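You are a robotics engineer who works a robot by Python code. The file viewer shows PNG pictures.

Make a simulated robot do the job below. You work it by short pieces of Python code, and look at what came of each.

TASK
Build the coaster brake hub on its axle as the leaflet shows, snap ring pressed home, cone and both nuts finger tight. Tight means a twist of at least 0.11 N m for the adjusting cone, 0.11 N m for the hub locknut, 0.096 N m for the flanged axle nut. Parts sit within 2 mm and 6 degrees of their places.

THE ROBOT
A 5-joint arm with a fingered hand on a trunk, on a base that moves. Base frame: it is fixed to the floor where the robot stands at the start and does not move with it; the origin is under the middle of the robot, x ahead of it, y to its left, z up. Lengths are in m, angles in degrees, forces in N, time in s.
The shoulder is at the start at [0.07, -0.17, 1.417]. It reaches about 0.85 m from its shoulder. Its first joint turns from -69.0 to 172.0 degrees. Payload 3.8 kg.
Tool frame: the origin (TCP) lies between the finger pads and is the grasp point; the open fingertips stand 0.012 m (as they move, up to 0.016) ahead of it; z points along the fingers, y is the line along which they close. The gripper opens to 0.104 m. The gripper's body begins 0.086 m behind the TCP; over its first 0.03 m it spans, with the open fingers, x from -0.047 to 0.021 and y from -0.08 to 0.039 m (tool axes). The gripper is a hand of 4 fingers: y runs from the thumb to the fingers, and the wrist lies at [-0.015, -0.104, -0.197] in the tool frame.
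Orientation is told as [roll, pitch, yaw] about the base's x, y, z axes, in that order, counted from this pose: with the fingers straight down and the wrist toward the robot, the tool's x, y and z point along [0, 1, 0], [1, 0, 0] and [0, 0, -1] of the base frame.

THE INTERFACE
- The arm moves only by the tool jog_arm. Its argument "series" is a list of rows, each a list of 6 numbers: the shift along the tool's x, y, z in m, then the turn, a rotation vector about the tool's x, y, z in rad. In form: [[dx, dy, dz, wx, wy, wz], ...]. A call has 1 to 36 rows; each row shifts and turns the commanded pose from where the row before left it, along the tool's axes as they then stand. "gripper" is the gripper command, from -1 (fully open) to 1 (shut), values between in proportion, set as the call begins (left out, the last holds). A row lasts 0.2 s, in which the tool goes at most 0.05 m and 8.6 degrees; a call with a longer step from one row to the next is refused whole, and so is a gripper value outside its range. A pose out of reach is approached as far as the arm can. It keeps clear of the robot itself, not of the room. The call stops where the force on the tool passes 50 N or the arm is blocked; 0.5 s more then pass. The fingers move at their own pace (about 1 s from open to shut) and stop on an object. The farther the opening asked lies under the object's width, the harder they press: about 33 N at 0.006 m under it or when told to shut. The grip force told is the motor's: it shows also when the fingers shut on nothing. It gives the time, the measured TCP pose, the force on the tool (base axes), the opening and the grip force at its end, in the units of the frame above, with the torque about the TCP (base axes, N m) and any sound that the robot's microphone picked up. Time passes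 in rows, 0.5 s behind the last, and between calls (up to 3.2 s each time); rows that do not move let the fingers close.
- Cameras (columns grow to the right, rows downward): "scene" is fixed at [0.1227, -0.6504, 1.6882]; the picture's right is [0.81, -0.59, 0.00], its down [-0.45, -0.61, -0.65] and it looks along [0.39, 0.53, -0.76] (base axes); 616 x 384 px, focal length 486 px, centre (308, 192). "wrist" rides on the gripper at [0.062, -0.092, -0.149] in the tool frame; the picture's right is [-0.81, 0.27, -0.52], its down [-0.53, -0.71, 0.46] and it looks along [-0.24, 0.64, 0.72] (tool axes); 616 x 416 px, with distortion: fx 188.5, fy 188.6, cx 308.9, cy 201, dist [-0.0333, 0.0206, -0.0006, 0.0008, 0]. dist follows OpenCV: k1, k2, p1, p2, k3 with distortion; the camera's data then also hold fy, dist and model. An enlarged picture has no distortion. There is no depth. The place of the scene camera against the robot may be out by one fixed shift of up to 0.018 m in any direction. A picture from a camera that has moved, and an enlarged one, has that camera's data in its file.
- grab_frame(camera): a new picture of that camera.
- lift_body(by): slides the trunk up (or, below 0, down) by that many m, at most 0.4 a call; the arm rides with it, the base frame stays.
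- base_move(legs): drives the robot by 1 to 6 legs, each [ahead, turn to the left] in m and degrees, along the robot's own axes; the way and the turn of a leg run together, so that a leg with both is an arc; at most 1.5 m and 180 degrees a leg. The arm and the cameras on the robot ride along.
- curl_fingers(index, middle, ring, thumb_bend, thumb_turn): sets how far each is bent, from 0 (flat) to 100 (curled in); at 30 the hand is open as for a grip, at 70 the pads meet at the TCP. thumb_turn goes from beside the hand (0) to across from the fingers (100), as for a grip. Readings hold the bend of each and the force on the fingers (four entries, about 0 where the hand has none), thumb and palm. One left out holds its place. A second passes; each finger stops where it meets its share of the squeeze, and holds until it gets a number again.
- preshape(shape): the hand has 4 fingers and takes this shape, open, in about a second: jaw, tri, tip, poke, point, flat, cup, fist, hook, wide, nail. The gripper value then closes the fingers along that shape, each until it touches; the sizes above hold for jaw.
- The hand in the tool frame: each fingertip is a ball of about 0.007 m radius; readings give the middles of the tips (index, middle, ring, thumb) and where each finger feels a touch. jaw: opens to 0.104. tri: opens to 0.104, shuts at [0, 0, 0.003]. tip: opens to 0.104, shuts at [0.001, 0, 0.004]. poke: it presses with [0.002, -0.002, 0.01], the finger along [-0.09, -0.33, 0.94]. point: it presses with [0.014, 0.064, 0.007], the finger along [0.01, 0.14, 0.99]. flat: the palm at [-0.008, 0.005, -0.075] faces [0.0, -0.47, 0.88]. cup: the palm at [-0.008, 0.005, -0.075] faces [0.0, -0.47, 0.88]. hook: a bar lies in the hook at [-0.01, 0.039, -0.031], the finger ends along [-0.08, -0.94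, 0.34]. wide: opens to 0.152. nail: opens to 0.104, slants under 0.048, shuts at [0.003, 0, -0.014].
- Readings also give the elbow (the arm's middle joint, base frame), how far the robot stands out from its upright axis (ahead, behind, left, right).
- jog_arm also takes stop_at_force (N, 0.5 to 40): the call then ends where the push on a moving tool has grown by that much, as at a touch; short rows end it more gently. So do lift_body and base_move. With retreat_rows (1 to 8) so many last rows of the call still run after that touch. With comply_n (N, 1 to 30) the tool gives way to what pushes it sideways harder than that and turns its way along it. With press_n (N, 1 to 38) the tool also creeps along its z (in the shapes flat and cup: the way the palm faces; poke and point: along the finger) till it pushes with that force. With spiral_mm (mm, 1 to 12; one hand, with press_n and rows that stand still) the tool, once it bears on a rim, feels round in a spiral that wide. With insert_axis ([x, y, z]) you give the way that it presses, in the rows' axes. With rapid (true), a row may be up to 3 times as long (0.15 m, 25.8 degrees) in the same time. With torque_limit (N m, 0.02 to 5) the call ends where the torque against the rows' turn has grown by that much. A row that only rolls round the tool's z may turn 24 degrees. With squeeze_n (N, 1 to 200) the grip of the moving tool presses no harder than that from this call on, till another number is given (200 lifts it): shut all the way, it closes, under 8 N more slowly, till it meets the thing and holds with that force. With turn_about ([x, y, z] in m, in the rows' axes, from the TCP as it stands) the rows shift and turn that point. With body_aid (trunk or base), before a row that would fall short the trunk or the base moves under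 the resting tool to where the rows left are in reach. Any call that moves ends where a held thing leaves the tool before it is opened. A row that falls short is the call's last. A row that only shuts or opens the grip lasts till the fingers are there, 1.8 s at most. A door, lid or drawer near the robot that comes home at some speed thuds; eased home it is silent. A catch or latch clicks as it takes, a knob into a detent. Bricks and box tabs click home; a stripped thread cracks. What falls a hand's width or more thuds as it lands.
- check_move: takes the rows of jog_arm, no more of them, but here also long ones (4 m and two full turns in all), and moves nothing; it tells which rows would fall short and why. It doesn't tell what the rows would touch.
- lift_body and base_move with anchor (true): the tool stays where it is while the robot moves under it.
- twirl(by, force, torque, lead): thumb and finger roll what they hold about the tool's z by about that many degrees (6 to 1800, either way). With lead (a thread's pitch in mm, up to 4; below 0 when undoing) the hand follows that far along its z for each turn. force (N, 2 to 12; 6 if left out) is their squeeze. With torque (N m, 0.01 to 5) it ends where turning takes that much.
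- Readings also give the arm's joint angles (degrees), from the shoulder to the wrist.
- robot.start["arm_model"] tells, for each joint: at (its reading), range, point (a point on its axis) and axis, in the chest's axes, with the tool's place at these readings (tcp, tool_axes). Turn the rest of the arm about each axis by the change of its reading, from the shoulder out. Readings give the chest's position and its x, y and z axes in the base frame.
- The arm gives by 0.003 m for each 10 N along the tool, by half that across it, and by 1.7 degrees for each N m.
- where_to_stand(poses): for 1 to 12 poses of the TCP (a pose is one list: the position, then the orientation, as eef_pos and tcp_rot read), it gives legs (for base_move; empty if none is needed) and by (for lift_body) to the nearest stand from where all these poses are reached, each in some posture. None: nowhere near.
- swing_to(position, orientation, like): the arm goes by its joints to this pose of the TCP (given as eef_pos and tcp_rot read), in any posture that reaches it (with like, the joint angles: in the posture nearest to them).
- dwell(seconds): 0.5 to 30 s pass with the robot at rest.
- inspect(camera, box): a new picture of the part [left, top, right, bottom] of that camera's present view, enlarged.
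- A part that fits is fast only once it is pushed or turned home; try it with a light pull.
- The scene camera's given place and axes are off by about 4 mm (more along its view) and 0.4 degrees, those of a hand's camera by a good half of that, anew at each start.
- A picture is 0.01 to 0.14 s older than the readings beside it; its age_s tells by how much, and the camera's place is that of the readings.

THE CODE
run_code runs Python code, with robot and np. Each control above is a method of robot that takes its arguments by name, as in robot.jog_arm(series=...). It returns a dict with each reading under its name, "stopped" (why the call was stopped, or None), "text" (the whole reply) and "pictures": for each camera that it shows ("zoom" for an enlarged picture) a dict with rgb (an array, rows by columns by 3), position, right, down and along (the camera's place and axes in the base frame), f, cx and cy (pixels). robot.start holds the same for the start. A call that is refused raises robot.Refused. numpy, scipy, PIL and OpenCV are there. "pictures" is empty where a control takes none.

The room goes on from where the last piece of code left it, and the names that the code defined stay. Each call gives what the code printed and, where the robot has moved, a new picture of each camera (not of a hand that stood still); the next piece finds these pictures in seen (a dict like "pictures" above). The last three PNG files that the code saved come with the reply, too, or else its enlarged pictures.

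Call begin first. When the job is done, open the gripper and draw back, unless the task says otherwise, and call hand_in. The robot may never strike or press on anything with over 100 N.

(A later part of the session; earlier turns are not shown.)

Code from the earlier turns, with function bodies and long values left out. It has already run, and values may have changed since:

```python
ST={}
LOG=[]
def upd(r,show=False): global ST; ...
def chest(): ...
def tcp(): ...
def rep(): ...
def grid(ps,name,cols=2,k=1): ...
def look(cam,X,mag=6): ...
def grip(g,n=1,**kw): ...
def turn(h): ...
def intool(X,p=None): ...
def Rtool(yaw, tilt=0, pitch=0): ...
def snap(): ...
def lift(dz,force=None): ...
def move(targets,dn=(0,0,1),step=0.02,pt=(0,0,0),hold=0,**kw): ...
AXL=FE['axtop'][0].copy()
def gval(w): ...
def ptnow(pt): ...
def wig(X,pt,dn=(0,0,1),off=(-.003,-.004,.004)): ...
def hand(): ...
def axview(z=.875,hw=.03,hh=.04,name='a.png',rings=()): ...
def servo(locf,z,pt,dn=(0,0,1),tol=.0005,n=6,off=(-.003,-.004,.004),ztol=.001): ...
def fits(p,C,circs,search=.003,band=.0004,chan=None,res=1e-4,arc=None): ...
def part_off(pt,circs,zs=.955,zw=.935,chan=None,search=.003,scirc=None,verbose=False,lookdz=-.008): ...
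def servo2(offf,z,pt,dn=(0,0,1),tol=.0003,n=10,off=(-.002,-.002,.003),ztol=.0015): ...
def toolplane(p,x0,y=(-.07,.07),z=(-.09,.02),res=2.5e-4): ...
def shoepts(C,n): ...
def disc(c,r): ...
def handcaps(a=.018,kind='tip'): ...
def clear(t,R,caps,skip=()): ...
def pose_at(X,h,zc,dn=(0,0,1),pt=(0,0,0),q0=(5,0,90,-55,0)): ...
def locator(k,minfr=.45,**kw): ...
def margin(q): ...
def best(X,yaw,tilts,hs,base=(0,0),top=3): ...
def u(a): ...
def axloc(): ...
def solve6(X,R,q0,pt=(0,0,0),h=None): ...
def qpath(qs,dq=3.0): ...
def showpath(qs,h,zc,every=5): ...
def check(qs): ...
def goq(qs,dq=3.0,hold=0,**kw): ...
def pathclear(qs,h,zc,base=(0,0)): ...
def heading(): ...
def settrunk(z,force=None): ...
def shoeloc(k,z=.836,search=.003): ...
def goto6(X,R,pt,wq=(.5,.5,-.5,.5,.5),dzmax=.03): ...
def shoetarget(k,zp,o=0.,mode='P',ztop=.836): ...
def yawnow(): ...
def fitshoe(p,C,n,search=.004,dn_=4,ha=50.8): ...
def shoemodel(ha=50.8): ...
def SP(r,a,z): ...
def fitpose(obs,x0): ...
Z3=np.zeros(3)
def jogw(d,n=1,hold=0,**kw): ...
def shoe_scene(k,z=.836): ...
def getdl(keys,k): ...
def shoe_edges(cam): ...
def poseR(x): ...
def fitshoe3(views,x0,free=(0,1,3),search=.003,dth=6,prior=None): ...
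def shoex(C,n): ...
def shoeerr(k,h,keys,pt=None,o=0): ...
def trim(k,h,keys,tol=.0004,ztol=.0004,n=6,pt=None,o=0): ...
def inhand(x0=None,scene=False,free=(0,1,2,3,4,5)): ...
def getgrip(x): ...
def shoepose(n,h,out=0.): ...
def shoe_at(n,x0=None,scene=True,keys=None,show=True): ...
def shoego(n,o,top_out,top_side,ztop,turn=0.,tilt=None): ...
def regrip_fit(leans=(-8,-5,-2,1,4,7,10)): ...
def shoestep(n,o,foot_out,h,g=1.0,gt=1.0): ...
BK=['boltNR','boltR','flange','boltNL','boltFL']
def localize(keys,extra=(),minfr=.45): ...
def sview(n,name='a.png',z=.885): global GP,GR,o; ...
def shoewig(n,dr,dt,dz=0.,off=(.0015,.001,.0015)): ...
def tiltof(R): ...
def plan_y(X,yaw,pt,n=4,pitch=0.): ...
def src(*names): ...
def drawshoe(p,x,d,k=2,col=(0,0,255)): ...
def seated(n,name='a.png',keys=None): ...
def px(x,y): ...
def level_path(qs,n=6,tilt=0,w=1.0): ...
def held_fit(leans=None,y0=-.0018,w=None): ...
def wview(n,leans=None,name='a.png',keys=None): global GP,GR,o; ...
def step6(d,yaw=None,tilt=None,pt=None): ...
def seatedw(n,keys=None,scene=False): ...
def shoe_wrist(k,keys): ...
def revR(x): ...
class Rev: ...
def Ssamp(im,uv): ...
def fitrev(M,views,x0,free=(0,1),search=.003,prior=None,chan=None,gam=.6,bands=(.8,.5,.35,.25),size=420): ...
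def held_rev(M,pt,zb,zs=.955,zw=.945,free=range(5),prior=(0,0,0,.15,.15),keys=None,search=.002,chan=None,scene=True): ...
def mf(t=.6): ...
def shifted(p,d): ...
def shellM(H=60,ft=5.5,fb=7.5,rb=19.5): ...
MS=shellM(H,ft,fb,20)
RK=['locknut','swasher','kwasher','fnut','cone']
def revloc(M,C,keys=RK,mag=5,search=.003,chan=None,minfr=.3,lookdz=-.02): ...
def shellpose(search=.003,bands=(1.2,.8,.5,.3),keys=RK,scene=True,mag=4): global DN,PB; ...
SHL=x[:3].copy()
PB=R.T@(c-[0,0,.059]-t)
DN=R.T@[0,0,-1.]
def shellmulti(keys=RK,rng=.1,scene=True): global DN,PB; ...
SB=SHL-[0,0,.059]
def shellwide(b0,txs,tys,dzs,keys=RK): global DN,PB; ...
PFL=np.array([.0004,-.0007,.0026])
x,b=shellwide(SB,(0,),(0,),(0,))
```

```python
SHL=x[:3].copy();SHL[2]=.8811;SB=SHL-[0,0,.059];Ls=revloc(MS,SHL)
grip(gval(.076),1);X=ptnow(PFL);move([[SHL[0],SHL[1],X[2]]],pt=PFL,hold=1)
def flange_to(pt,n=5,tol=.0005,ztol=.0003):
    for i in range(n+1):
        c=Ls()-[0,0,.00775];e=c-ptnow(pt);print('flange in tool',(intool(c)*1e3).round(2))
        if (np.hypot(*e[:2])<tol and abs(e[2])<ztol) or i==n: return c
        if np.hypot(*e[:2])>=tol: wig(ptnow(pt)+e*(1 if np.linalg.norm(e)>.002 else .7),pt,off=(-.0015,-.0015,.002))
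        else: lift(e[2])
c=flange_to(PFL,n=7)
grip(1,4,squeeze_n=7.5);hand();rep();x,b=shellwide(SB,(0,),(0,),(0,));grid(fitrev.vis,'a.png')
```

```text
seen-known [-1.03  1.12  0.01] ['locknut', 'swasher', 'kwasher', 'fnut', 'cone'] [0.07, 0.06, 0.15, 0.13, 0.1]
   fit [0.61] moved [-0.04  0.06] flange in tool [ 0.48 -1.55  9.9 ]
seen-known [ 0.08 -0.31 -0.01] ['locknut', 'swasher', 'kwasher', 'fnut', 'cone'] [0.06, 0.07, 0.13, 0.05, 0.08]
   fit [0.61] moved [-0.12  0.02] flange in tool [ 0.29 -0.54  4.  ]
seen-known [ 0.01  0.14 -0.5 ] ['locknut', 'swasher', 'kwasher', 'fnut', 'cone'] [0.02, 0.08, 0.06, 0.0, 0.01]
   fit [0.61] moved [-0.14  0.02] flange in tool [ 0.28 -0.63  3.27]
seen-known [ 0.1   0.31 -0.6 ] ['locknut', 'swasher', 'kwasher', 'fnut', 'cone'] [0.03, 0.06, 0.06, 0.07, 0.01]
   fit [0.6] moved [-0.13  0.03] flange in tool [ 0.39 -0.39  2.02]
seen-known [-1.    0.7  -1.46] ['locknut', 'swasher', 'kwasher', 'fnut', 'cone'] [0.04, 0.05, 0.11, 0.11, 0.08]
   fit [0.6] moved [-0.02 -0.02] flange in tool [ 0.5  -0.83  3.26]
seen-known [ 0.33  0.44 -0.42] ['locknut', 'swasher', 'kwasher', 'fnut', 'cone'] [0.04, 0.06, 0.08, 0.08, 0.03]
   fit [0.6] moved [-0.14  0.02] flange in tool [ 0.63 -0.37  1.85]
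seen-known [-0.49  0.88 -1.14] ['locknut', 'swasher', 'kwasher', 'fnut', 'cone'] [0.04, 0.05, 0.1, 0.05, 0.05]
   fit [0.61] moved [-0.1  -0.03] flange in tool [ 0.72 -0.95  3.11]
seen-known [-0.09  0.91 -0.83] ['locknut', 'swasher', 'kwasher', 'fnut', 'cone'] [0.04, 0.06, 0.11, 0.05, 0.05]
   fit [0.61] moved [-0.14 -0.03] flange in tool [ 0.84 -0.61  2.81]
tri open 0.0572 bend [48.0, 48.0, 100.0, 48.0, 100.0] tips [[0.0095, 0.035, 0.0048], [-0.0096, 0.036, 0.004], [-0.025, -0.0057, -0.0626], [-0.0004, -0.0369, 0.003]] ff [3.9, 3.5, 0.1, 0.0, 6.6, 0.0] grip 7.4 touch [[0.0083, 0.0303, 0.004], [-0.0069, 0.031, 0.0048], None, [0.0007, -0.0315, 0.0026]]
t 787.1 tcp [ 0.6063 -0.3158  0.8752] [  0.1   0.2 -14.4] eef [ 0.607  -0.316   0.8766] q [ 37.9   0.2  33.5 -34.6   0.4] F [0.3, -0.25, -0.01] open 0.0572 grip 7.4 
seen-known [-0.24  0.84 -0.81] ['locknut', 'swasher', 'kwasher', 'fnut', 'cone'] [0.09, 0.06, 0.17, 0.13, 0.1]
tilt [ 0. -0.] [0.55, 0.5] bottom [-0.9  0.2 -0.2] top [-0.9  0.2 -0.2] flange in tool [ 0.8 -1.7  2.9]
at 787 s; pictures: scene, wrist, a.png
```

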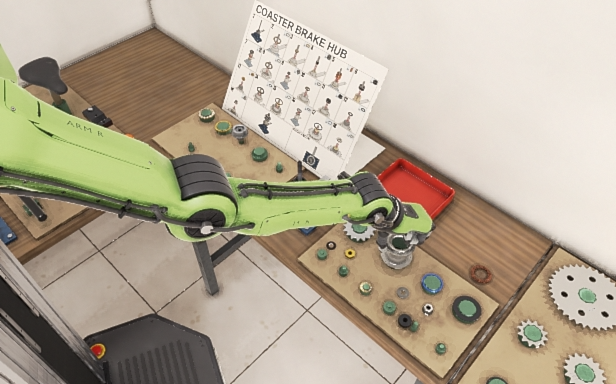

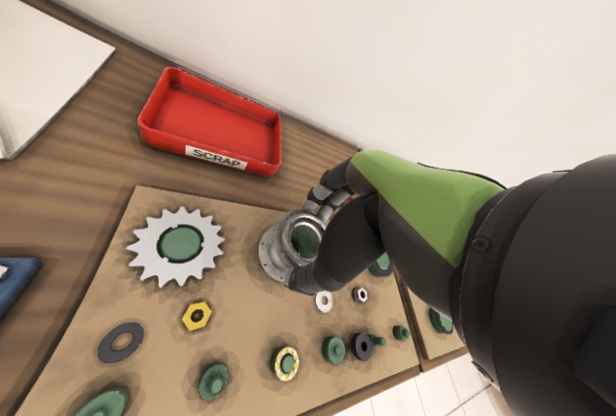

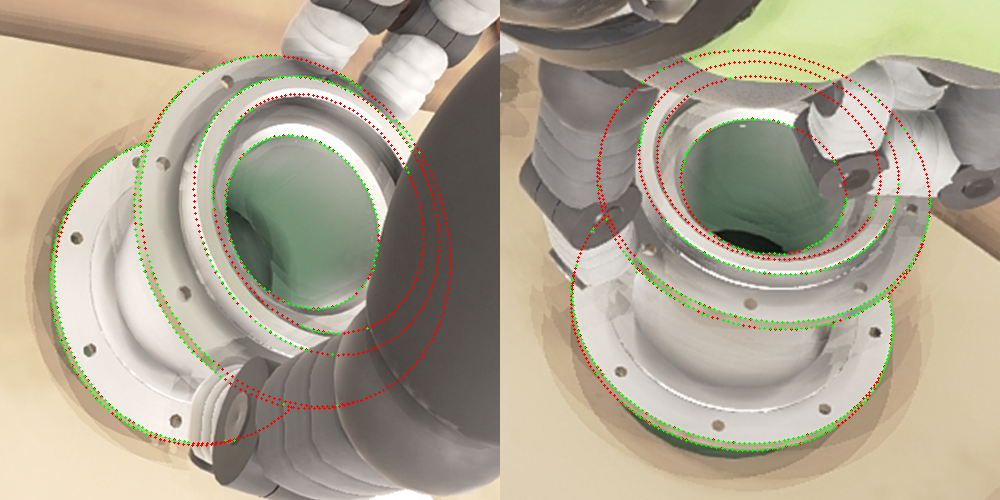

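```python
grip(1,4,squeeze_n=14);hand();x,b=shellwide(SB,(0,),(0,),(0,))
if abs(ST['opening']-.057)<.003:
    for i in range(4):
        r=lift(.0012);F=mf();print(F,ST['opening'],ST['finger forces'],ST.get('touch'));x,b=shellwide(b,(x[3],),(x[4],),(0,.001))
        if abs(ST['opening']-.057)>.004: break
grid(fitrev.vis,'a.png')
```

```text
tri open 0.0552 bend [49.0, 49.0, 100.0, 49.0, 100.0] tips [[0.0094, 0.0336, 0.0041], [-0.0097, 0.0345, 0.003], [-0.0245, -0.0043, -0.0661], [-0.0004, -0.0369, 0.003]] ff [7.2, 7.4, 0.1, 0.0, 13.4, 0.0] grip 14.1 touch [[0.0083, 0.0296, 0.0039], [-0.0073, 0.0312, 0.0046], None, [0.0, -0.0324, 0.003]]
seen-known [ 0.16  0.76 -0.5 ] ['locknut', 'swasher', 'kwasher', 'fnut', 'cone'] [0.06, 0.09, 0.14, 0.12, 0.08]
tilt [ 0. -0.] [0.55, 0.5] bottom [-0.9  0.2 -0.1] top [-0.9  0.1 -0.1] flange in tool [ 0.8 -1.8  2.9]
[ 1.75 -0.37 -0.13] 0.0549 [7.5, 7.7, 0.1, 0.0, 13.0, 0.0] [[0.0083, 0.0296, 0.0041], [-0.0073, 0.0309, 0.0033], None, [0.0009, -0.0319, 0.0026]]
seen-known [-0.24  0.71 -0.83] ['locknut', 'swasher', 'kwasher', 'fnut', 'cone'] [0.04, 0.06, 0.06, 0.02, 0.02]
tilt [-0.1 -0.3] [0.56, 0.5] bottom [-1.   0.4 -0. ] top [-1.2  0.4 -0. ] flange in tool [ 0.8 -1.7  3.2]
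[-0.57 -0.03  4.68] 0.0494 [6.6, 6.8, 0.0, 0.0, 18.8, 0.0] [[0.0081, 0.0258, 0.0038], [-0.0071, 0.0268, 0.0041], None, [0.0005, -0.0307, 0.005]]
seen-known [ 1.49 -0.66 -0.5 ] ['locknut', 'swasher', 'kwasher', 'fnut', 'cone'] [0.03, 0.12, 0.04, 0.03, 0.1]
tilt [-1.1 -4.6] [0.54, 0.51] bottom [-0.2  0.4  1.7] top [-4.9  1.5  1.5] flange in tool [ 0.7 -5.4  6.1]
at 791 s; pictures: scene, wrist, a.png
```

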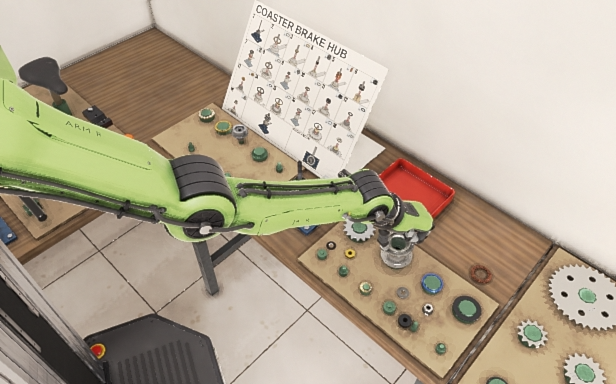

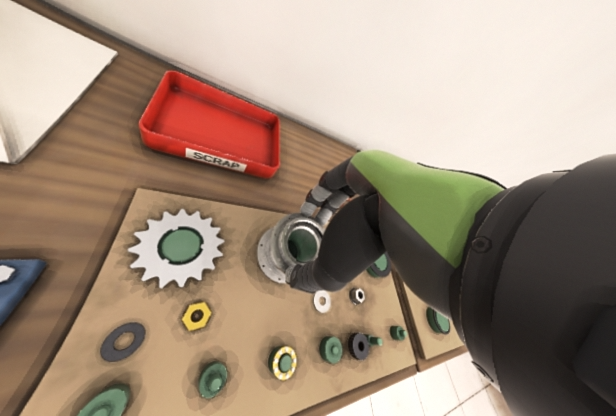

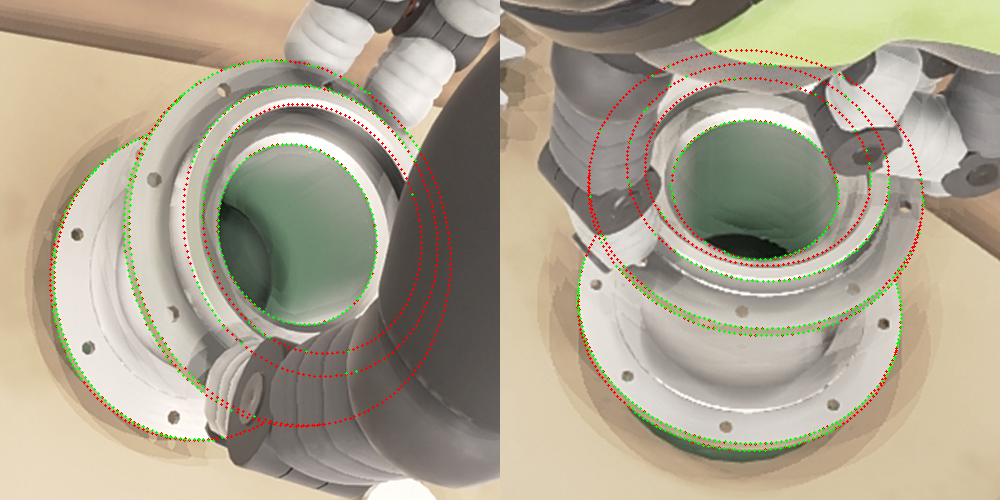

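```python
grip(gval(.082),3,squeeze_n=14);x,b=shellwide(SB,(0,),(0,),(0,))
lift(.03);r=upd(robot.curl_fingers(ring=20));hand();rep()
s=look('scene',SHL,4);w=look('wrist',SHL,3);grid([s,w],'a.png')
```

```text
seen-known [0.44 1.16 0.13] ['locknut', 'swasher', 'kwasher', 'fnut', 'cone'] [0.07, 0.09, 0.11, 0.06, 0.03]
tilt [ 0.  -0.1] [0.61, 0.53] bottom [-0.9  0.6 -0.1] top [-0.9  0.6 -0.1] flange in tool [ 1.1 -2.2  7.1]
fingers open 0.083 bend [38.0, 38.0, 86.0, 39.0, 99.0] tips [[0.0097, 0.0473, 0.0039], [-0.0087, 0.0486, 0.0037], [-0.0268, -0.0038, -0.0392], [-0.0017, -0.0494, 0.0028]] ff [0.0, 0.1, 0.1, 0.0, 0.0, 0.0] grip 0.0 touch None
t 794.9 tcp [ 0.6067 -0.3148  0.9096] [  0.1   0.3 -14.4] eef [ 0.6073 -0.3165  0.9097] q [ 37.3   0.2  35.8 -36.4   0.4] F [-0.08, -0.11, 0.12] open 0.083 grip 0.0
at 795 s; pictures: scene, wrist, a.png
```

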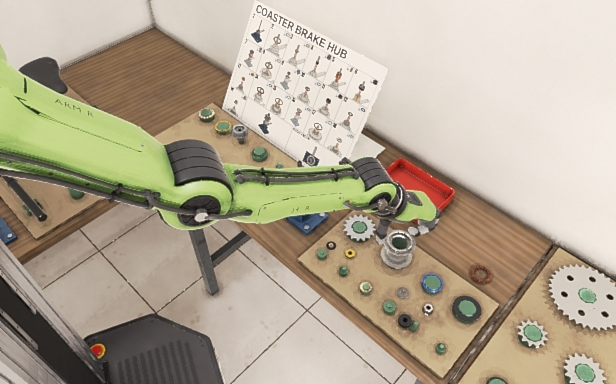

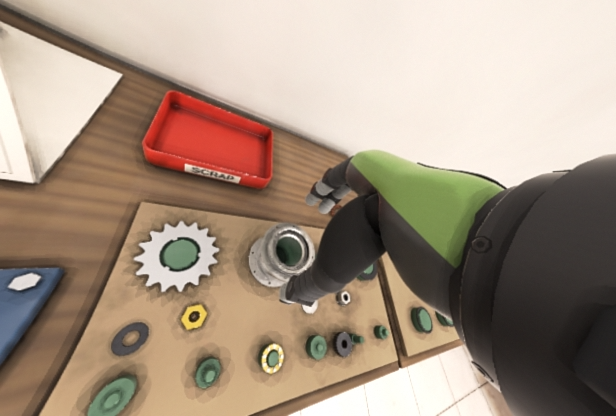

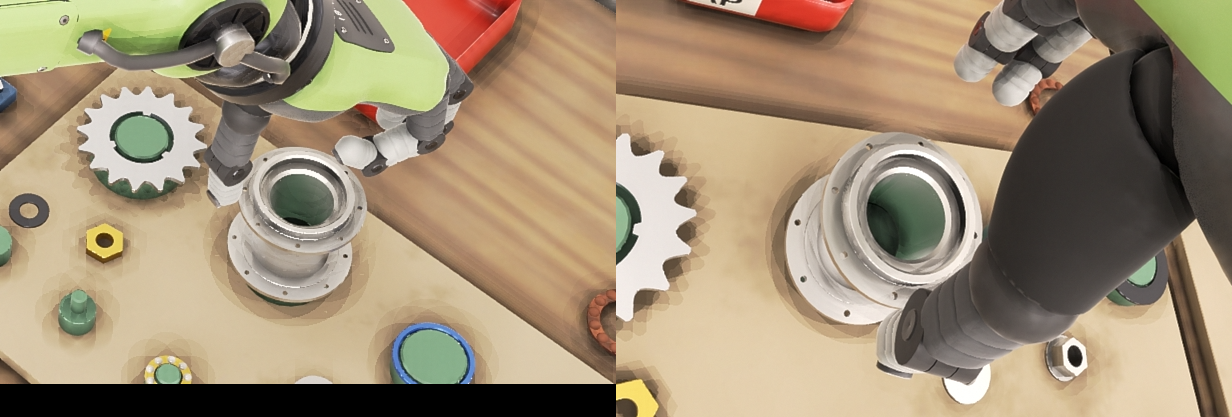

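```python
mf(1.5);hand()
for i in range(4):
    if ST['bend'][2]<24: break
    upd(robot.curl_fingers(ring=20));hand()
print(ST['text'][:300])
```

```text
fingers open 0.0827 bend [38.0, 38.0, 72.0, 39.0, 99.0] tips [[0.0097, 0.0473, 0.0039], [-0.0087, 0.0486, 0.0037], [-0.0272, 0.0163, -0.0192], [-0.0001, -0.0483, 0.0028]] ff [0.0, 0.1, 0.0, 0.1, 0.0, 0.1] grip 0.0 touch None
fingers open 0.0826 bend [38.0, 38.0, 51.0, 39.0, 99.0] tips [[0.0097, 0.0473, 0.0039], [-0.0087, 0.0486, 0.0037], [-0.0274, 0.0363, -0.0096], [-0.0001, -0.0483, 0.0028]] ff [0.0, 0.0, 0.1, 0.0, 0.0, 0.0] grip 0.0 touch None
fingers open 0.0826 bend [38.0, 38.0, 40.0, 39.0, 99.0] tips [[0.0097, 0.0473, 0.0039], [-0.0087, 0.0486, 0.0037], [-0.0267, 0.0478, -0.0047], [-0.0001, -0.0483, 0.0028]] ff [0.0, 0.0, 0.0, 0.0, 0.0, 0.0] grip 0.0 touch None
fingers open 0.0826 bend [38.0, 38.0, 31.0, 39.0, 99.0] tips [[0.0097, 0.0473, 0.0039], [-0.0087, 0.0486, 0.0037], [-0.0274, 0.0587, -0.0041], [-0.0007, -0.0486, 0.0031]] ff [0.1, 0.1, 0.1, 0.0, 0.1, 0.0] grip 0.1 touch None
fingers open 0.0825 bend [38.0, 38.0, 23.0, 39.0, 99.0] tips [[0.0097, 0.0473, 0.0039], [-0.0087, 0.0486, 0.0037], [-0.0295, 0.069, -0.0037], [0.0006, -0.0496, 0.0024]] ff [0.0, 0.1, 0.0, 0.0, 0.1, 0.0] grip 0.1 touch None
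time: 801.6
eef_pos: [0.6073, -0.3166, 0.9097]
tcp_rot: [0.1, 0.2, -14.4]
ft_force: [-0.3, 0.1, -0.3]
mean force: [-0.04, -0.08, 0.13]
ft_torque: [0.01, 0.0, -0.03]
opening: 0.0825
grip_force: 0.1
shape: fingers
bend: [38.0, 38.0, 23.0, 39.0, 99.0]
finger forces: [0.0, 0.1, 0.0, 0.0, 0.1, 0.0]
finge
at 802 s; pictures: scene, wrist
```

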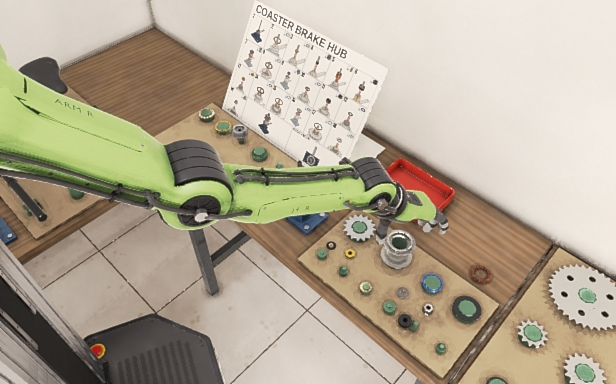

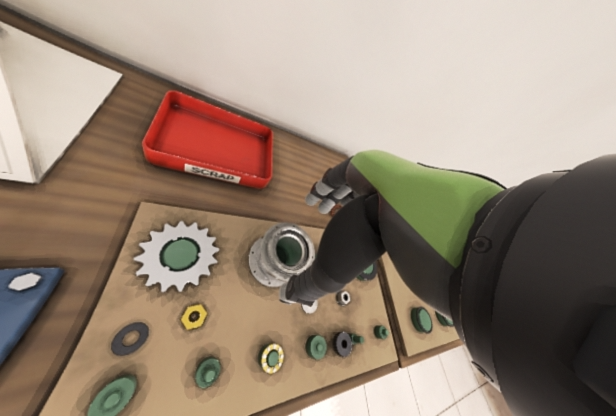

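```python
SHL=x[:3].copy();SHL[2]=.8811;SB=SHL-[0,0,.059];Ls=revloc(MS,SHL)
PFL=np.array([.0003,-.001,-.017]);X=ptnow(PFL);c=Ls()-[0,0,.00775];move([[c[0],c[1],X[2]]],pt=PFL);move([c],pt=PFL,step=.008,hold=1,stop_at_force=4)
c=flange_to(PFL,n=3,ztol=.001);hand()
upd(robot.curl_fingers(index=49,middle=49,thumb_bend=49));mf(.6);hand()
upd(robot.curl_fingers(index=54,middle=54,thumb_bend=54));mf(.6);hand();x,b=shellwide(SB,(0,),(0,),(0,));grid(fitrev.vis+[v[0] for v in shellwide.V],'a.png')
```

```text
seen-known [-0.58  1.92 -1.05] ['locknut', 'swasher', 'kwasher', 'fnut', 'cone'] [0.07, 0.1, 0.13, 0.08, 0.06]
   fit [0.76] moved [0.08 0.01] Traceback (most recent call last):
  File "code193", line 2, in <module>
    PFL=np.array([.0003,-.001,-.017]);X=ptnow(PFL);c=Ls()-[0,0,.00775];move([[c[0],c[1],X[2]]],pt=PFL);move([c],pt=PFL,step=.008,hold=1,stop_at_force=4)
                                                                                                       ~~~~^^^^^^^^^^^^^^^^^^^^^^^^^^^^^^^^^^^^^^^^^^^^^
  File "code39", line 35, in move
    rows,q=plan(targets,dn,step,pt=pt);return run_rows(rows+[[0]*6]*hold,**kw)
           ~~~~^^^^^^^^^^^^^^^^^^^^^^^
  File "code39", line 21, in plan
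    if e>1e-3 or np.abs(q1-q).max()>20: raise RuntimeError('unreachable %s q=%s'%(p0+(T-p0)*i/n,q1))
                                        ^^^^^^^^^^^^^^^^^^^^^^^^^^^^^^^^^^^^^^^^^^^^^^^^^^^^^^^^^^^^
RuntimeError: unreachable [ 0.6634 -0.1563 -0.5745] q=[ 46.1101   0.1655  10.9732 -19.8647   0.3091]
at 802 s; pictures: scene, wrist, 2192_zoom.png, 2193_zoom.png, 2194_zoom.png
```

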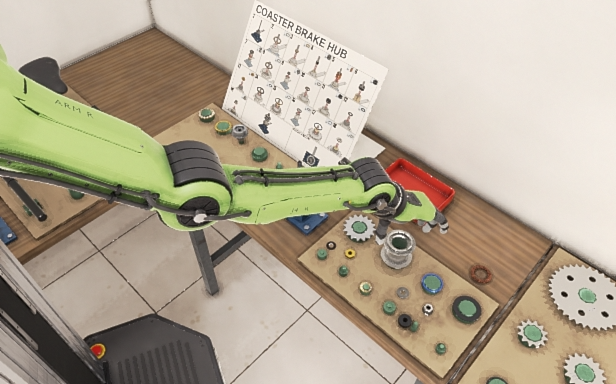

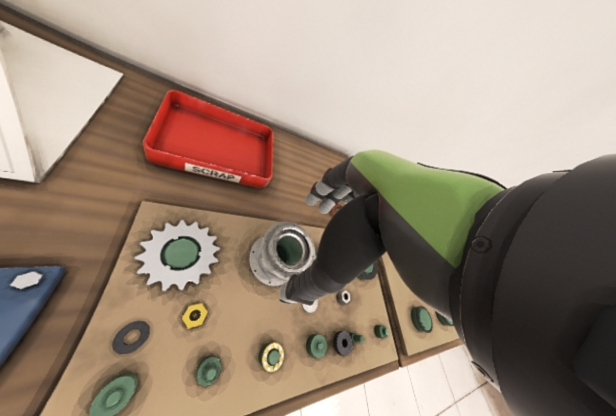

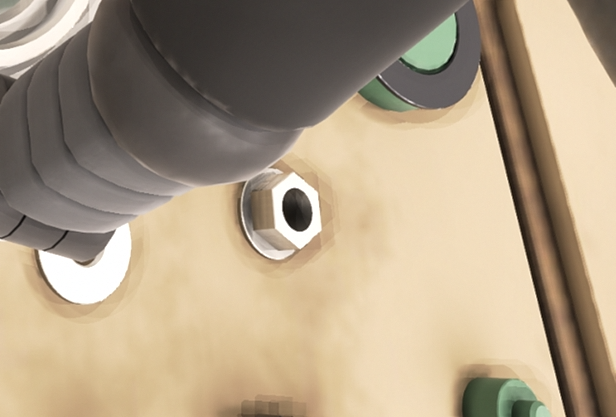

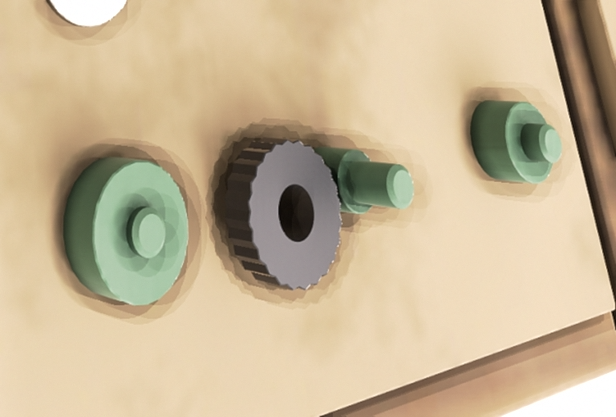

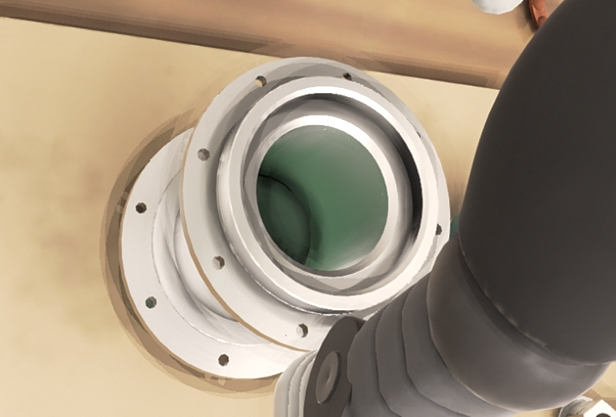

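```python
X=ptnow(PFL);print(chest()[0]);move([X+[0,0,.10]],pt=PFL);settrunk(1.36);move([[X[0],X[1],.905]],pt=PFL,hold=1)
c=Ls()-[0,0,.00775];wig([c[0],c[1],.9],PFL);move([c],pt=PFL,step=.008,hold=1,stop_at_force=4)
c=flange_to(PFL,n=3,ztol=.001);hand()
upd(robot.curl_fingers(index=49,middle=49,thumb_bend=49));mf(.6);hand()
upd(robot.curl_fingers(index=54,middle=54,thumb_bend=54));mf(.6);hand();x,b=shellwide(SB,(0,),(0,),(0,));grid(fitrev.vis+[v[0] for v in shellwide.V],'a.png')
```

```text
[-0.0009 -0.0017  1.4703]
seen-known [ 0.23 -0.14 -0.47] ['locknut', 'swasher', 'kwasher', 'fnut', 'cone'] [0.05, 0.07, 0.09, 0.05, 0.07]
   fit [0.65] moved [-0.03  0.07] seen-known [ 0.04  0.15 -0.56] ['locknut', 'swasher', 'kwasher', 'fnut', 'cone'] [0.03, 0.06, 0.05, 0.04, 0.04]
   fit [0.54] moved [ 0.04 -0.02] flange in tool [ -0.08  -1.04 -18.08]
seen-known [ 0.27  0.24 -0.23] ['locknut', 'swasher', 'kwasher', 'fnut', 'cone'] [0.04, 0.05, 0.07, 0.06, 0.01]
   fit [0.54] moved [ 0.04 -0.02] flange in tool [  0.07  -0.99 -17.42]
fingers open 0.0825 bend [38.0, 38.0, 20.0, 41.0, 98.0] tips [[0.0097, 0.0473, 0.0039], [-0.0087, 0.0486, 0.0037], [-0.0292, 0.0727, -0.0046], [0.0006, -0.0496, 0.0024]] ff [0.0, 0.1, 0.0, 0.0, 0.0, 0.0] grip 0.0 touch None
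fingers open 0.0553 bend [49.0, 49.0, 20.0, 48.0, 99.0] tips [[0.0062, 0.0352, 0.0039], [-0.011, 0.0339, 0.0036], [-0.0292, 0.0727, -0.0046], [0.0017, -0.0356, 0.0031]] ff [0.0, 0.0, 0.0, 0.1, 0.0, 0.1] grip 0.0 touch None
fingers open 0.0443 bend [53.0, 54.0, 20.0, 49.0, 99.0] tips [[0.0061, 0.0289, 0.0033], [-0.0104, 0.0283, 0.0038], [-0.0292, 0.0727, -0.0046], [0.0026, -0.0303, 0.0031]] ff [3.3, 0.0, 0.0, 0.0, 3.4, 0.1] grip 3.2 touch [[0.0051, 0.0316, -0.0143], None, None, [0.002, -0.0311, -0.0171]]
seen-known [ 0.16  0.19 -0.47] ['locknut', 'swasher', 'kwasher', 'fnut', 'cone'] [0.02, 0.08, 0.03, 0.05, 0.06]
tilt [ 0.1 -0.1] [0.46, 0.5] bottom [-0.1 -0.2  0. ] top [-0.2 -0.2  0. ] flange in tool [ -0.3  -1.2 -17.6]
at 813 s; pictures: scene, wrist, a.png
```

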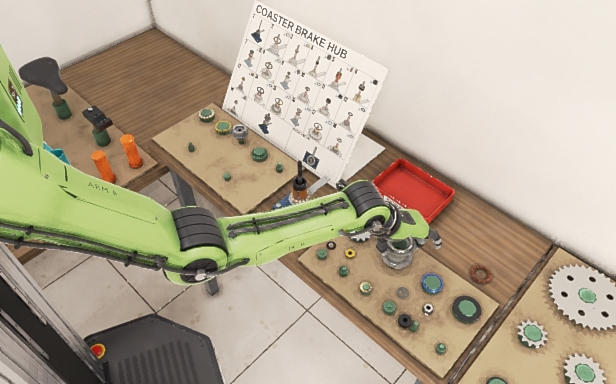

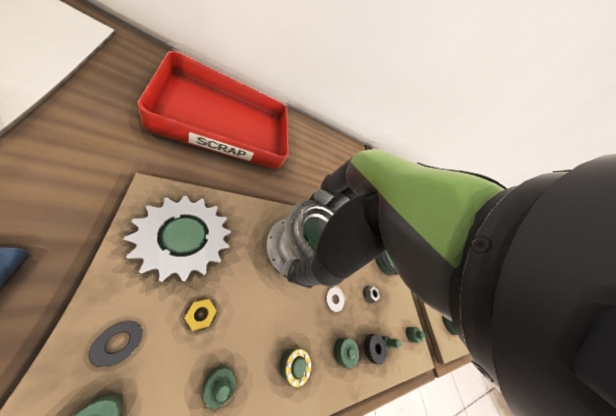

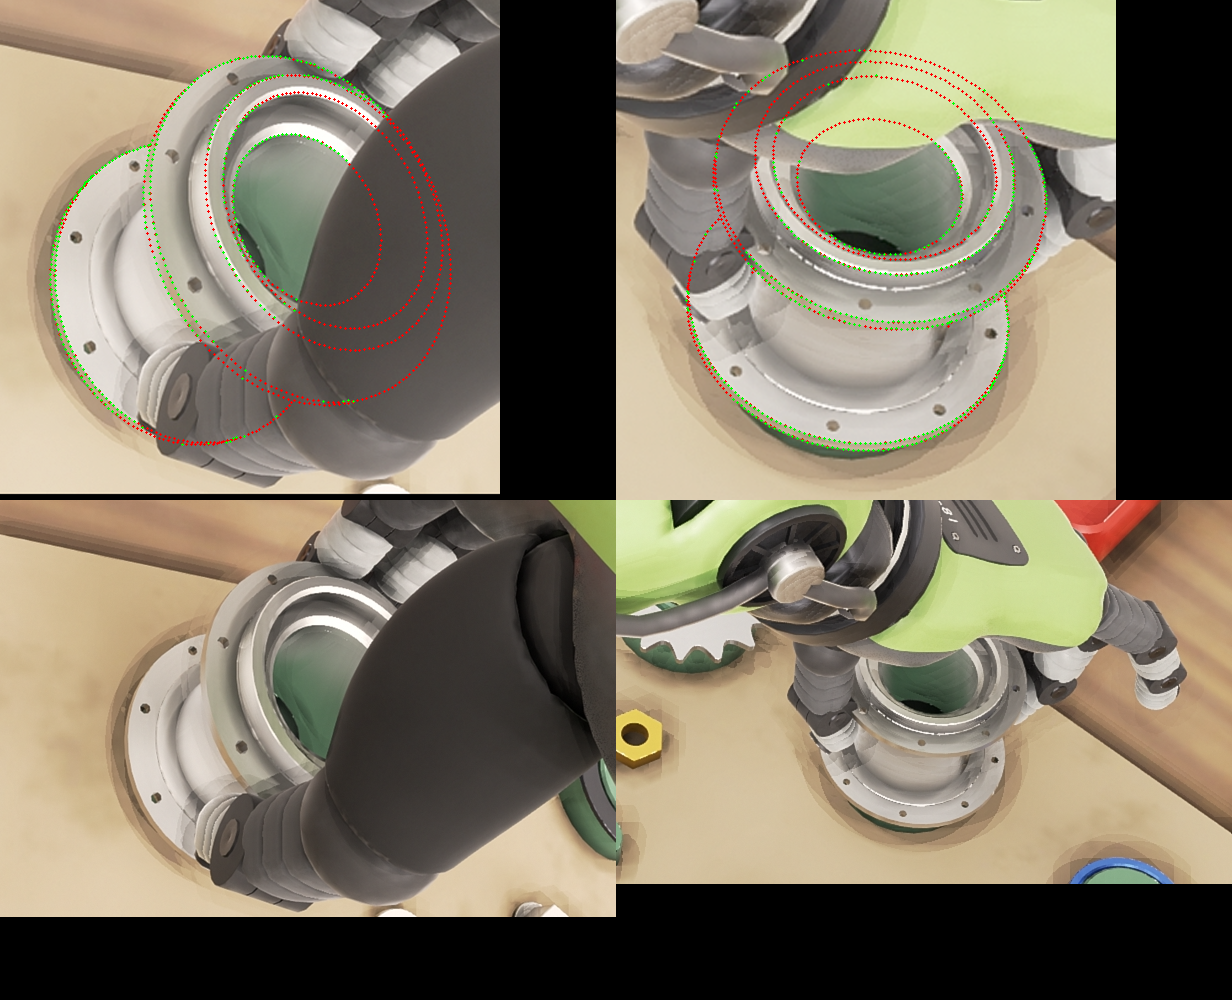

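```python
upd(robot.curl_fingers(index=45,middle=45,thumb_bend=45));mf(.5)
PFL=np.array([-.001,-.0005,-.0245]);c=flange_to(PFL,n=3,ztol=.001)
upd(robot.curl_fingers(index=54,middle=54,thumb_bend=53));mf(.6);hand()
upd(robot.curl_fingers(index=62,middle=62,thumb_bend=62));mf(1);hand();x,b=shellwide(SB,(-.05,0,.05),(0,.08),(0,.003));print(np.degrees(DN[:2]));grid(fitrev.vis+[v[0] for v in shellwide.V],'a.png')
```

```text
seen-known [ 0.09  0.32 -0.5 ] ['locknut', 'swasher', 'kwasher', 'fnut', 'cone'] [0.04, 0.05, 0.07, 0.05, 0.03]
   fit [0.52] moved [-0.12 -0.22] flange in tool [ -0.13  -1.24 -17.61]
seen-known [ 0.24 -0.05 -0.34] ['locknut', 'swasher', 'kwasher', 'fnut', 'cone'] [0.11, 0.09, 0.1, 0.04, 0.02]
   fit [0.49] moved [-0.12 -0.15] flange in tool [ -1.59  -0.78 -23.87]
seen-known [ 0.46 -0.38  0.15] ['locknut', 'swasher', 'kwasher', 'fnut', 'cone'] [0.02, 0.05, 0.01, 0.04, 0.01]
   fit [0.5] moved [-0.14 -0.21] flange in tool [ -0.74  -0.43 -24.34]
fingers open 0.0431 bend [54.0, 54.0, 20.0, 51.0, 99.0] tips [[0.0068, 0.0285, 0.0045], [-0.0112, 0.028, 0.0041], [-0.0292, 0.0727, -0.0046], [0.0019, -0.0298, 0.0021]] ff [0.7, 0.0, 0.0, 0.0, 0.3, 0.0] grip 0.0 touch [[0.0059, 0.031, -0.0211], None, None, None]
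fingers open 0.0381 bend [52.0, 55.0, 20.0, 49.0, 99.0] tips [[0.0068, 0.0305, 0.0045], [-0.012, 0.0246, 0.0056], [-0.0292, 0.0727, -0.0046], [0.002, -0.0243, 0.0031]] ff [8.2, 4.1, 0.1, 0.0, 12.5, 0.0] grip 12.5 touch [[0.0066, 0.0337, -0.0219], [-0.009, 0.0209, 0.0057], None, [0.0014, -0.0271, -0.0243]]
seen-known [ 0.48  0.13 -0.3 ] ['locknut', 'swasher', 'kwasher', 'fnut', 'cone'] [0.17, 0.02, 0.07, 0.08, 0.03]
tilt [2.3 1.4] [0.5, 0.45] bottom [0.9 0.2 1. ] top [ 2.3 -2.2  0.9] flange in tool [ -1.4   2.4 -24.8]
[ 1.9193 -2.1224]
at 820 s; pictures: scene, wrist, a.png
```

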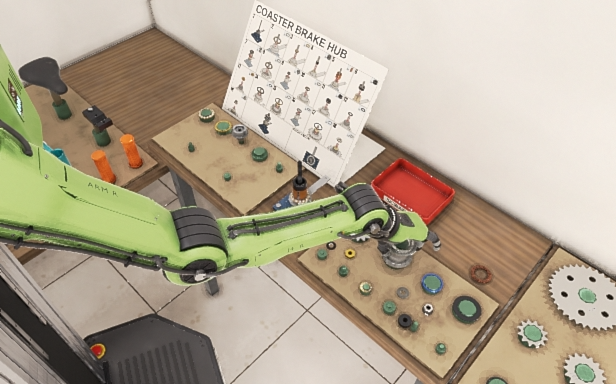

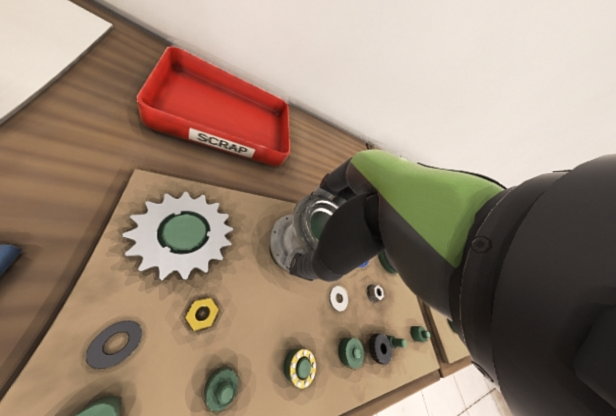

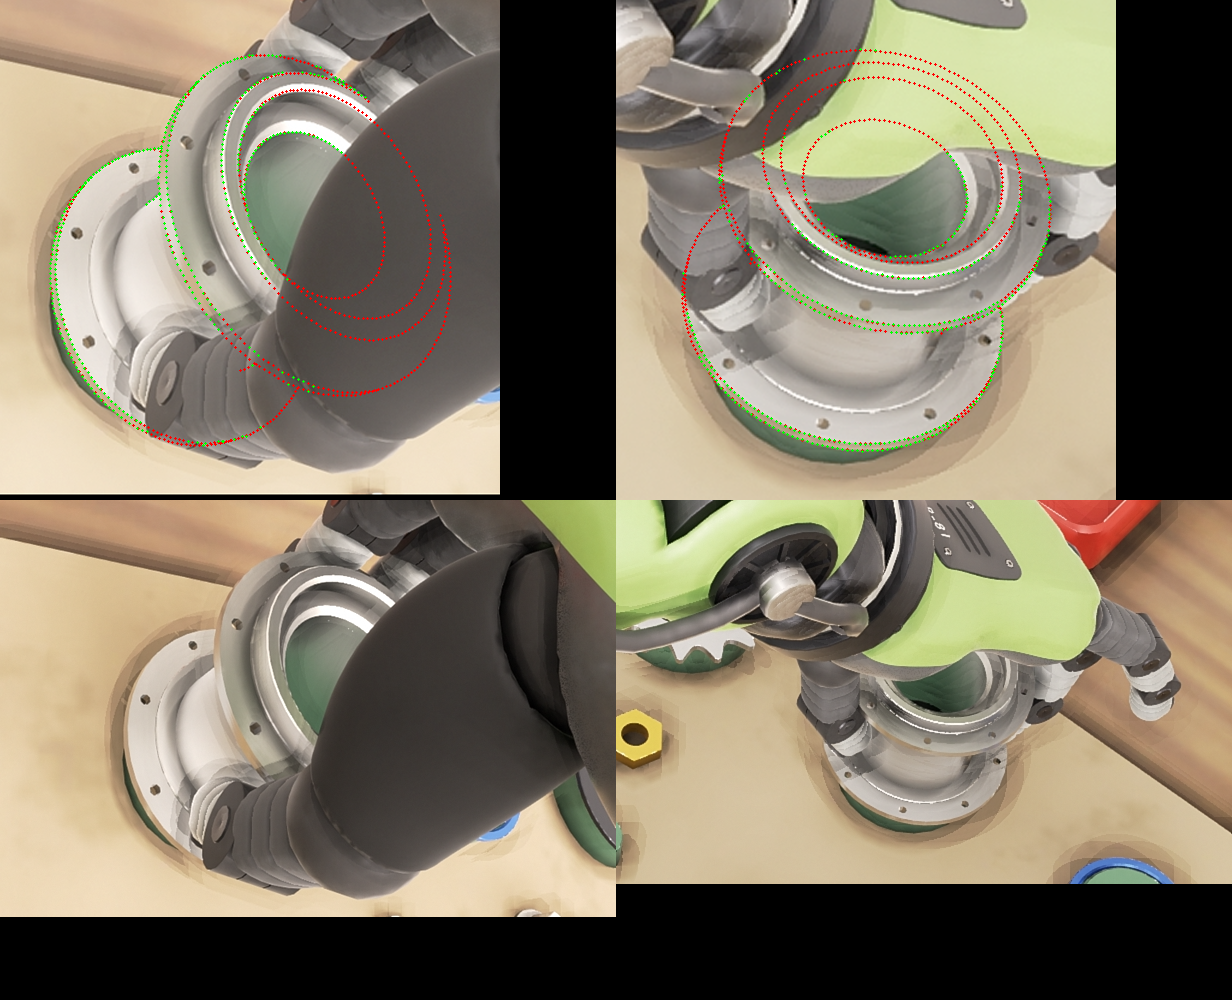

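```python
lift(.007);print(mf());hand();x,b=shellmulti(rng=.05)
print(mf(5));hand();x,b=shellmulti(rng=.05);grid(fitrev.vis,'a.png')
```

```text
[ 0.04 -0.19 -3.44]
fingers open 0.0378 bend [52.0, 55.0, 20.0, 49.0, 99.0] tips [[0.0068, 0.0305, 0.0045], [-0.012, 0.0246, 0.0056], [-0.0292, 0.0727, -0.0046], [0.0033, -0.0231, 0.0035]] ff [8.0, 4.0, 0.1, 0.1, 11.6, 0.0] grip 11.6 touch [[0.0073, 0.0337, -0.0201], [-0.0087, 0.0216, 0.0066], None, [0.0027, -0.0266, -0.0243]]
seen-known [-0.81 -0.78 -1.97] ['locknut', 'swasher', 'kwasher', 'fnut', 'cone'] [0.07, 0.1, 0.18, 0.05, 0.04]
seen-known [-0.81 -0.79 -2.01] ['locknut', 'swasher', 'kwasher', 'fnut', 'cone'] [0.07, 0.07, 0.17, 0.03, 0.05]
   fit [0.5, 0.47] bottom [ 0.6065 -0.3132  0.8276] tilt [5.4 1.4] PB [ 1.6  0.3 27. ] DN [ 4.8 -2.7]
[-0.52 -0.29 -3.27]
fingers open 0.0378 bend [52.0, 55.0, 20.0, 49.0, 99.0] tips [[0.0068, 0.0305, 0.0045], [-0.012, 0.0246, 0.0056], [-0.0292, 0.0727, -0.0046], [0.0033, -0.0231, 0.0035]] ff [7.9, 3.8, 0.1, 0.0, 11.6, 0.0] grip 11.2 touch [[0.0067, 0.0337, -0.0213], [-0.0089, 0.0206, 0.0061], None, [0.0019, -0.0266, -0.0247]]
seen-known [-0.95 -0.64 -1.91] ['locknut', 'swasher', 'kwasher', 'fnut', 'cone'] [0.02, 0.1, 0.04, 0.06, 0.01]
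seen-known [-0.94 -0.63 -1.93] ['locknut', 'swasher', 'kwasher', 'fnut', 'cone'] [0.02, 0.03, 0.02, 0.04, 0.01]
   fit [0.5, 0.45] bottom [ 0.6065 -0.3133  0.8278] tilt [5.4 1.5] PB [ 1.6  0.2 26.8] DN [ 4.7 -2.7]
at 826 s; pictures: scene, wrist, a.png
```

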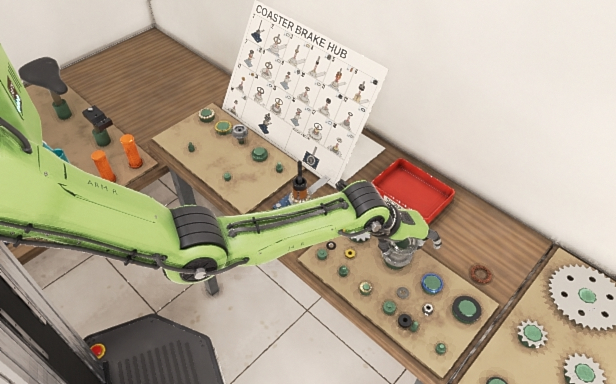

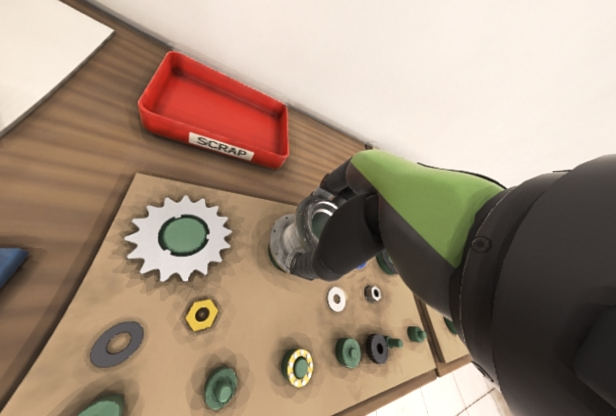

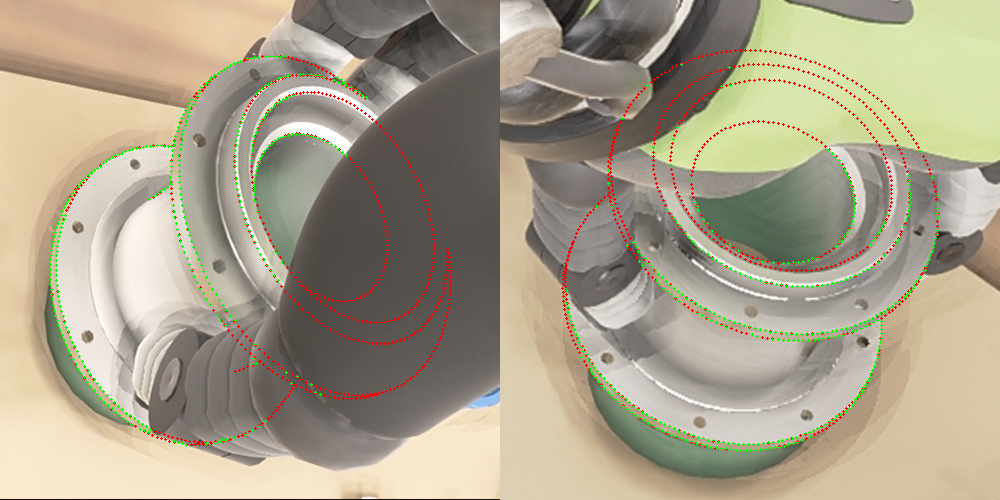

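```python
lift(.022,4);x,b=shellmulti(rng=.04)
move([ptnow(PB)],DN,pt=PB,hold=3);x,b=shellmulti(rng=.04);print(mf(3));hand();x,b=shellpose(search=.001);rep();grid(fitrev.vis,'a.png')
```

```text
seen-known [0.86 0.38 0.37] ['locknut', 'swasher', 'kwasher', 'fnut', 'cone'] [0.02, 0.05, 0.03, 0.03, 0.03]
seen-known [0.85 0.38 0.41] ['locknut', 'swasher', 'kwasher', 'fnut', 'cone'] [0.02, 0.08, 0.02, 0.02, 0.06]
   fit [0.48, 0.48] bottom [ 0.6067 -0.3128  0.8506] tilt [6.1 1.1] PB [ 2.1  0.4 26.9] DN [ 5.6 -2.6]
seen-known [0.61 0.75 0.12] ['locknut', 'swasher', 'kwasher', 'fnut', 'cone'] [0.12, 0.08, 0.17, 0.1, 0.12]
seen-known [0.62 0.75 0.11] ['locknut', 'swasher', 'kwasher', 'fnut', 'cone'] [0.12, 0.1, 0.17, 0.1, 0.12]
   fit [0.48, 0.53] bottom [ 0.6066 -0.3125  0.8505] tilt [0.3 0.2] PB [ 2.3  0.5 27.1] DN [ 5.8 -2.7]
[ 0.06 -0.07 -3.  ]
fingers open 0.0382 bend [52.0, 55.0, 20.0, 49.0, 99.0] tips [[0.0068, 0.0305, 0.0045], [-0.012, 0.0246, 0.0056], [-0.0292, 0.0727, -0.0046], [0.0033, -0.0231, 0.0035]] ff [7.9, 3.6, 0.1, 0.0, 11.6, 0.0] grip 11.0 touch [[0.007, 0.0345, -0.0217], [-0.0091, 0.021, 0.0062], None, [0.0028, -0.0269, -0.0236]]
seen-known [ 0.01  1.21 -0.64] ['locknut', 'swasher', 'kwasher', 'fnut', 'cone'] [0.04, 0.05, 0.08, 0.1, 0.07]
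   fit [0.47, 0.54] bottom [ 0.6066 -0.3127  0.8508] tilt [0.3 0.2] PB [ 2.3  0.3 26.9] DN [ 5.8 -2.6]
t 832.1 tcp [ 0.6052 -0.3111  0.8771] [-5.5 -2.3 -6.2] eef [ 0.6049 -0.3115  0.877 ] q [ 30.6  -0.6  56.7 -47.6  -9.4] F [0.06, -0.07, -3.0] open 0.0382 grip 11.0
at 832 s; pictures: scene, wrist, a.png
```

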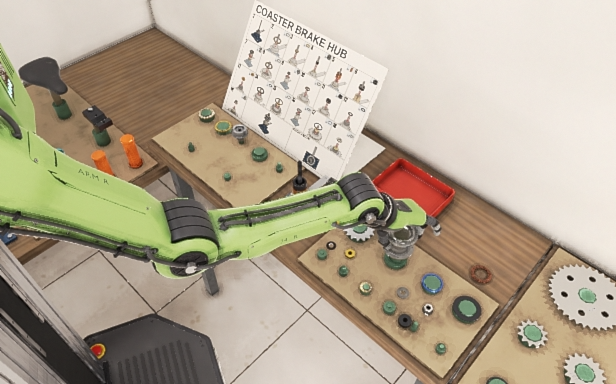

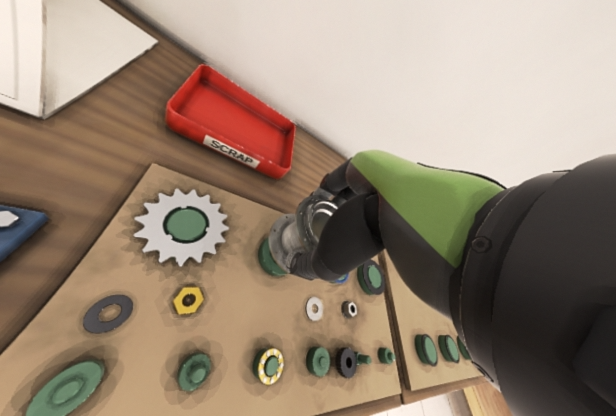

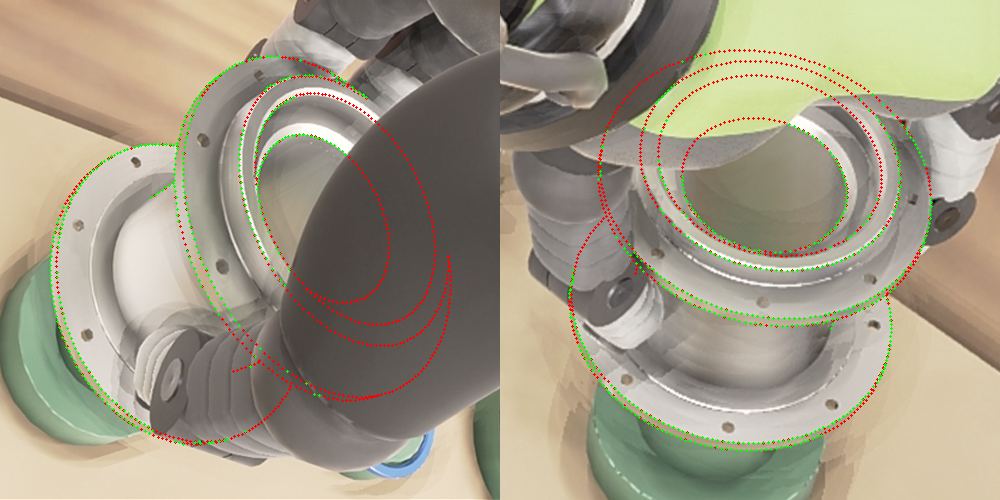

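```python
X=ptnow(PB);move([X+[0,0,.04]],DN,pt=PB,step=.01);settrunk(1.46);X=ptnow(PB);move([[.58,-.29,.990]],DN,pt=PB,step=.012);turn(7.3)
move([[AXL[0],AXL[1],.988]],DN,pt=PB,step=.01,hold=2);rep();hand()
localize.last=np.zeros(3);x,b=shellmulti(keys=BK,rng=.03);print((b-AXL)*1e3);grid(fitrev.vis+[v[0] for v in shellpose.V],'a.png')
```

```text
chest [-0.0008 -0.0037  1.4606] heading 7.68 [-0.0, -0.0037, 7.5]
t 841.0 tcp [ 0.5205 -0.0903  1.0148] [-5.9 -2.6 15.7] eef [ 0.5206 -0.0899  1.0149] q [  3.4  -0.6 109.8 -73.2 -10.1] F [-0.18, -0.17, -3.21] open 0.0377 grip 11.6 
fingers open 0.0377 bend [53.0, 55.0, 20.0, 49.0, 99.0] tips [[0.0068, 0.0289, 0.004], [-0.012, 0.0246, 0.0056], [-0.0292, 0.0727, -0.0046], [0.0033, -0.0231, 0.0035]] ff [7.4, 3.7, 0.0, 0.1, 11.1, 0.1] grip 11.6 touch [[0.0068, 0.034, -0.0225], [-0.0091, 0.0212, 0.0065], None, [0.0017, -0.027, -0.0238]]
seen-known [ 0.01 -0.31 -1.26] ['boltNR', 'boltR', 'flange', 'boltNL', 'boltFL'] [0.15, 0.17, 0.2, 0.18, 0.11]
seen-known [ 0.05 -0.34 -1.38] ['boltNR', 'boltR', 'flange', 'boltNL', 'boltFL'] [0.15, 0.15, 0.21, 0.17, 0.12]
   fit [0.45, 0.59] bottom [ 0.5224 -0.0889  0.9884] tilt [1.7 0.5] PB [ 3.3  0.8 27.7] DN [ 7.6 -2.6]
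[ 1.0076  1.8238 17.0843]
at 841 s; pictures: scene, wrist, a.png
```

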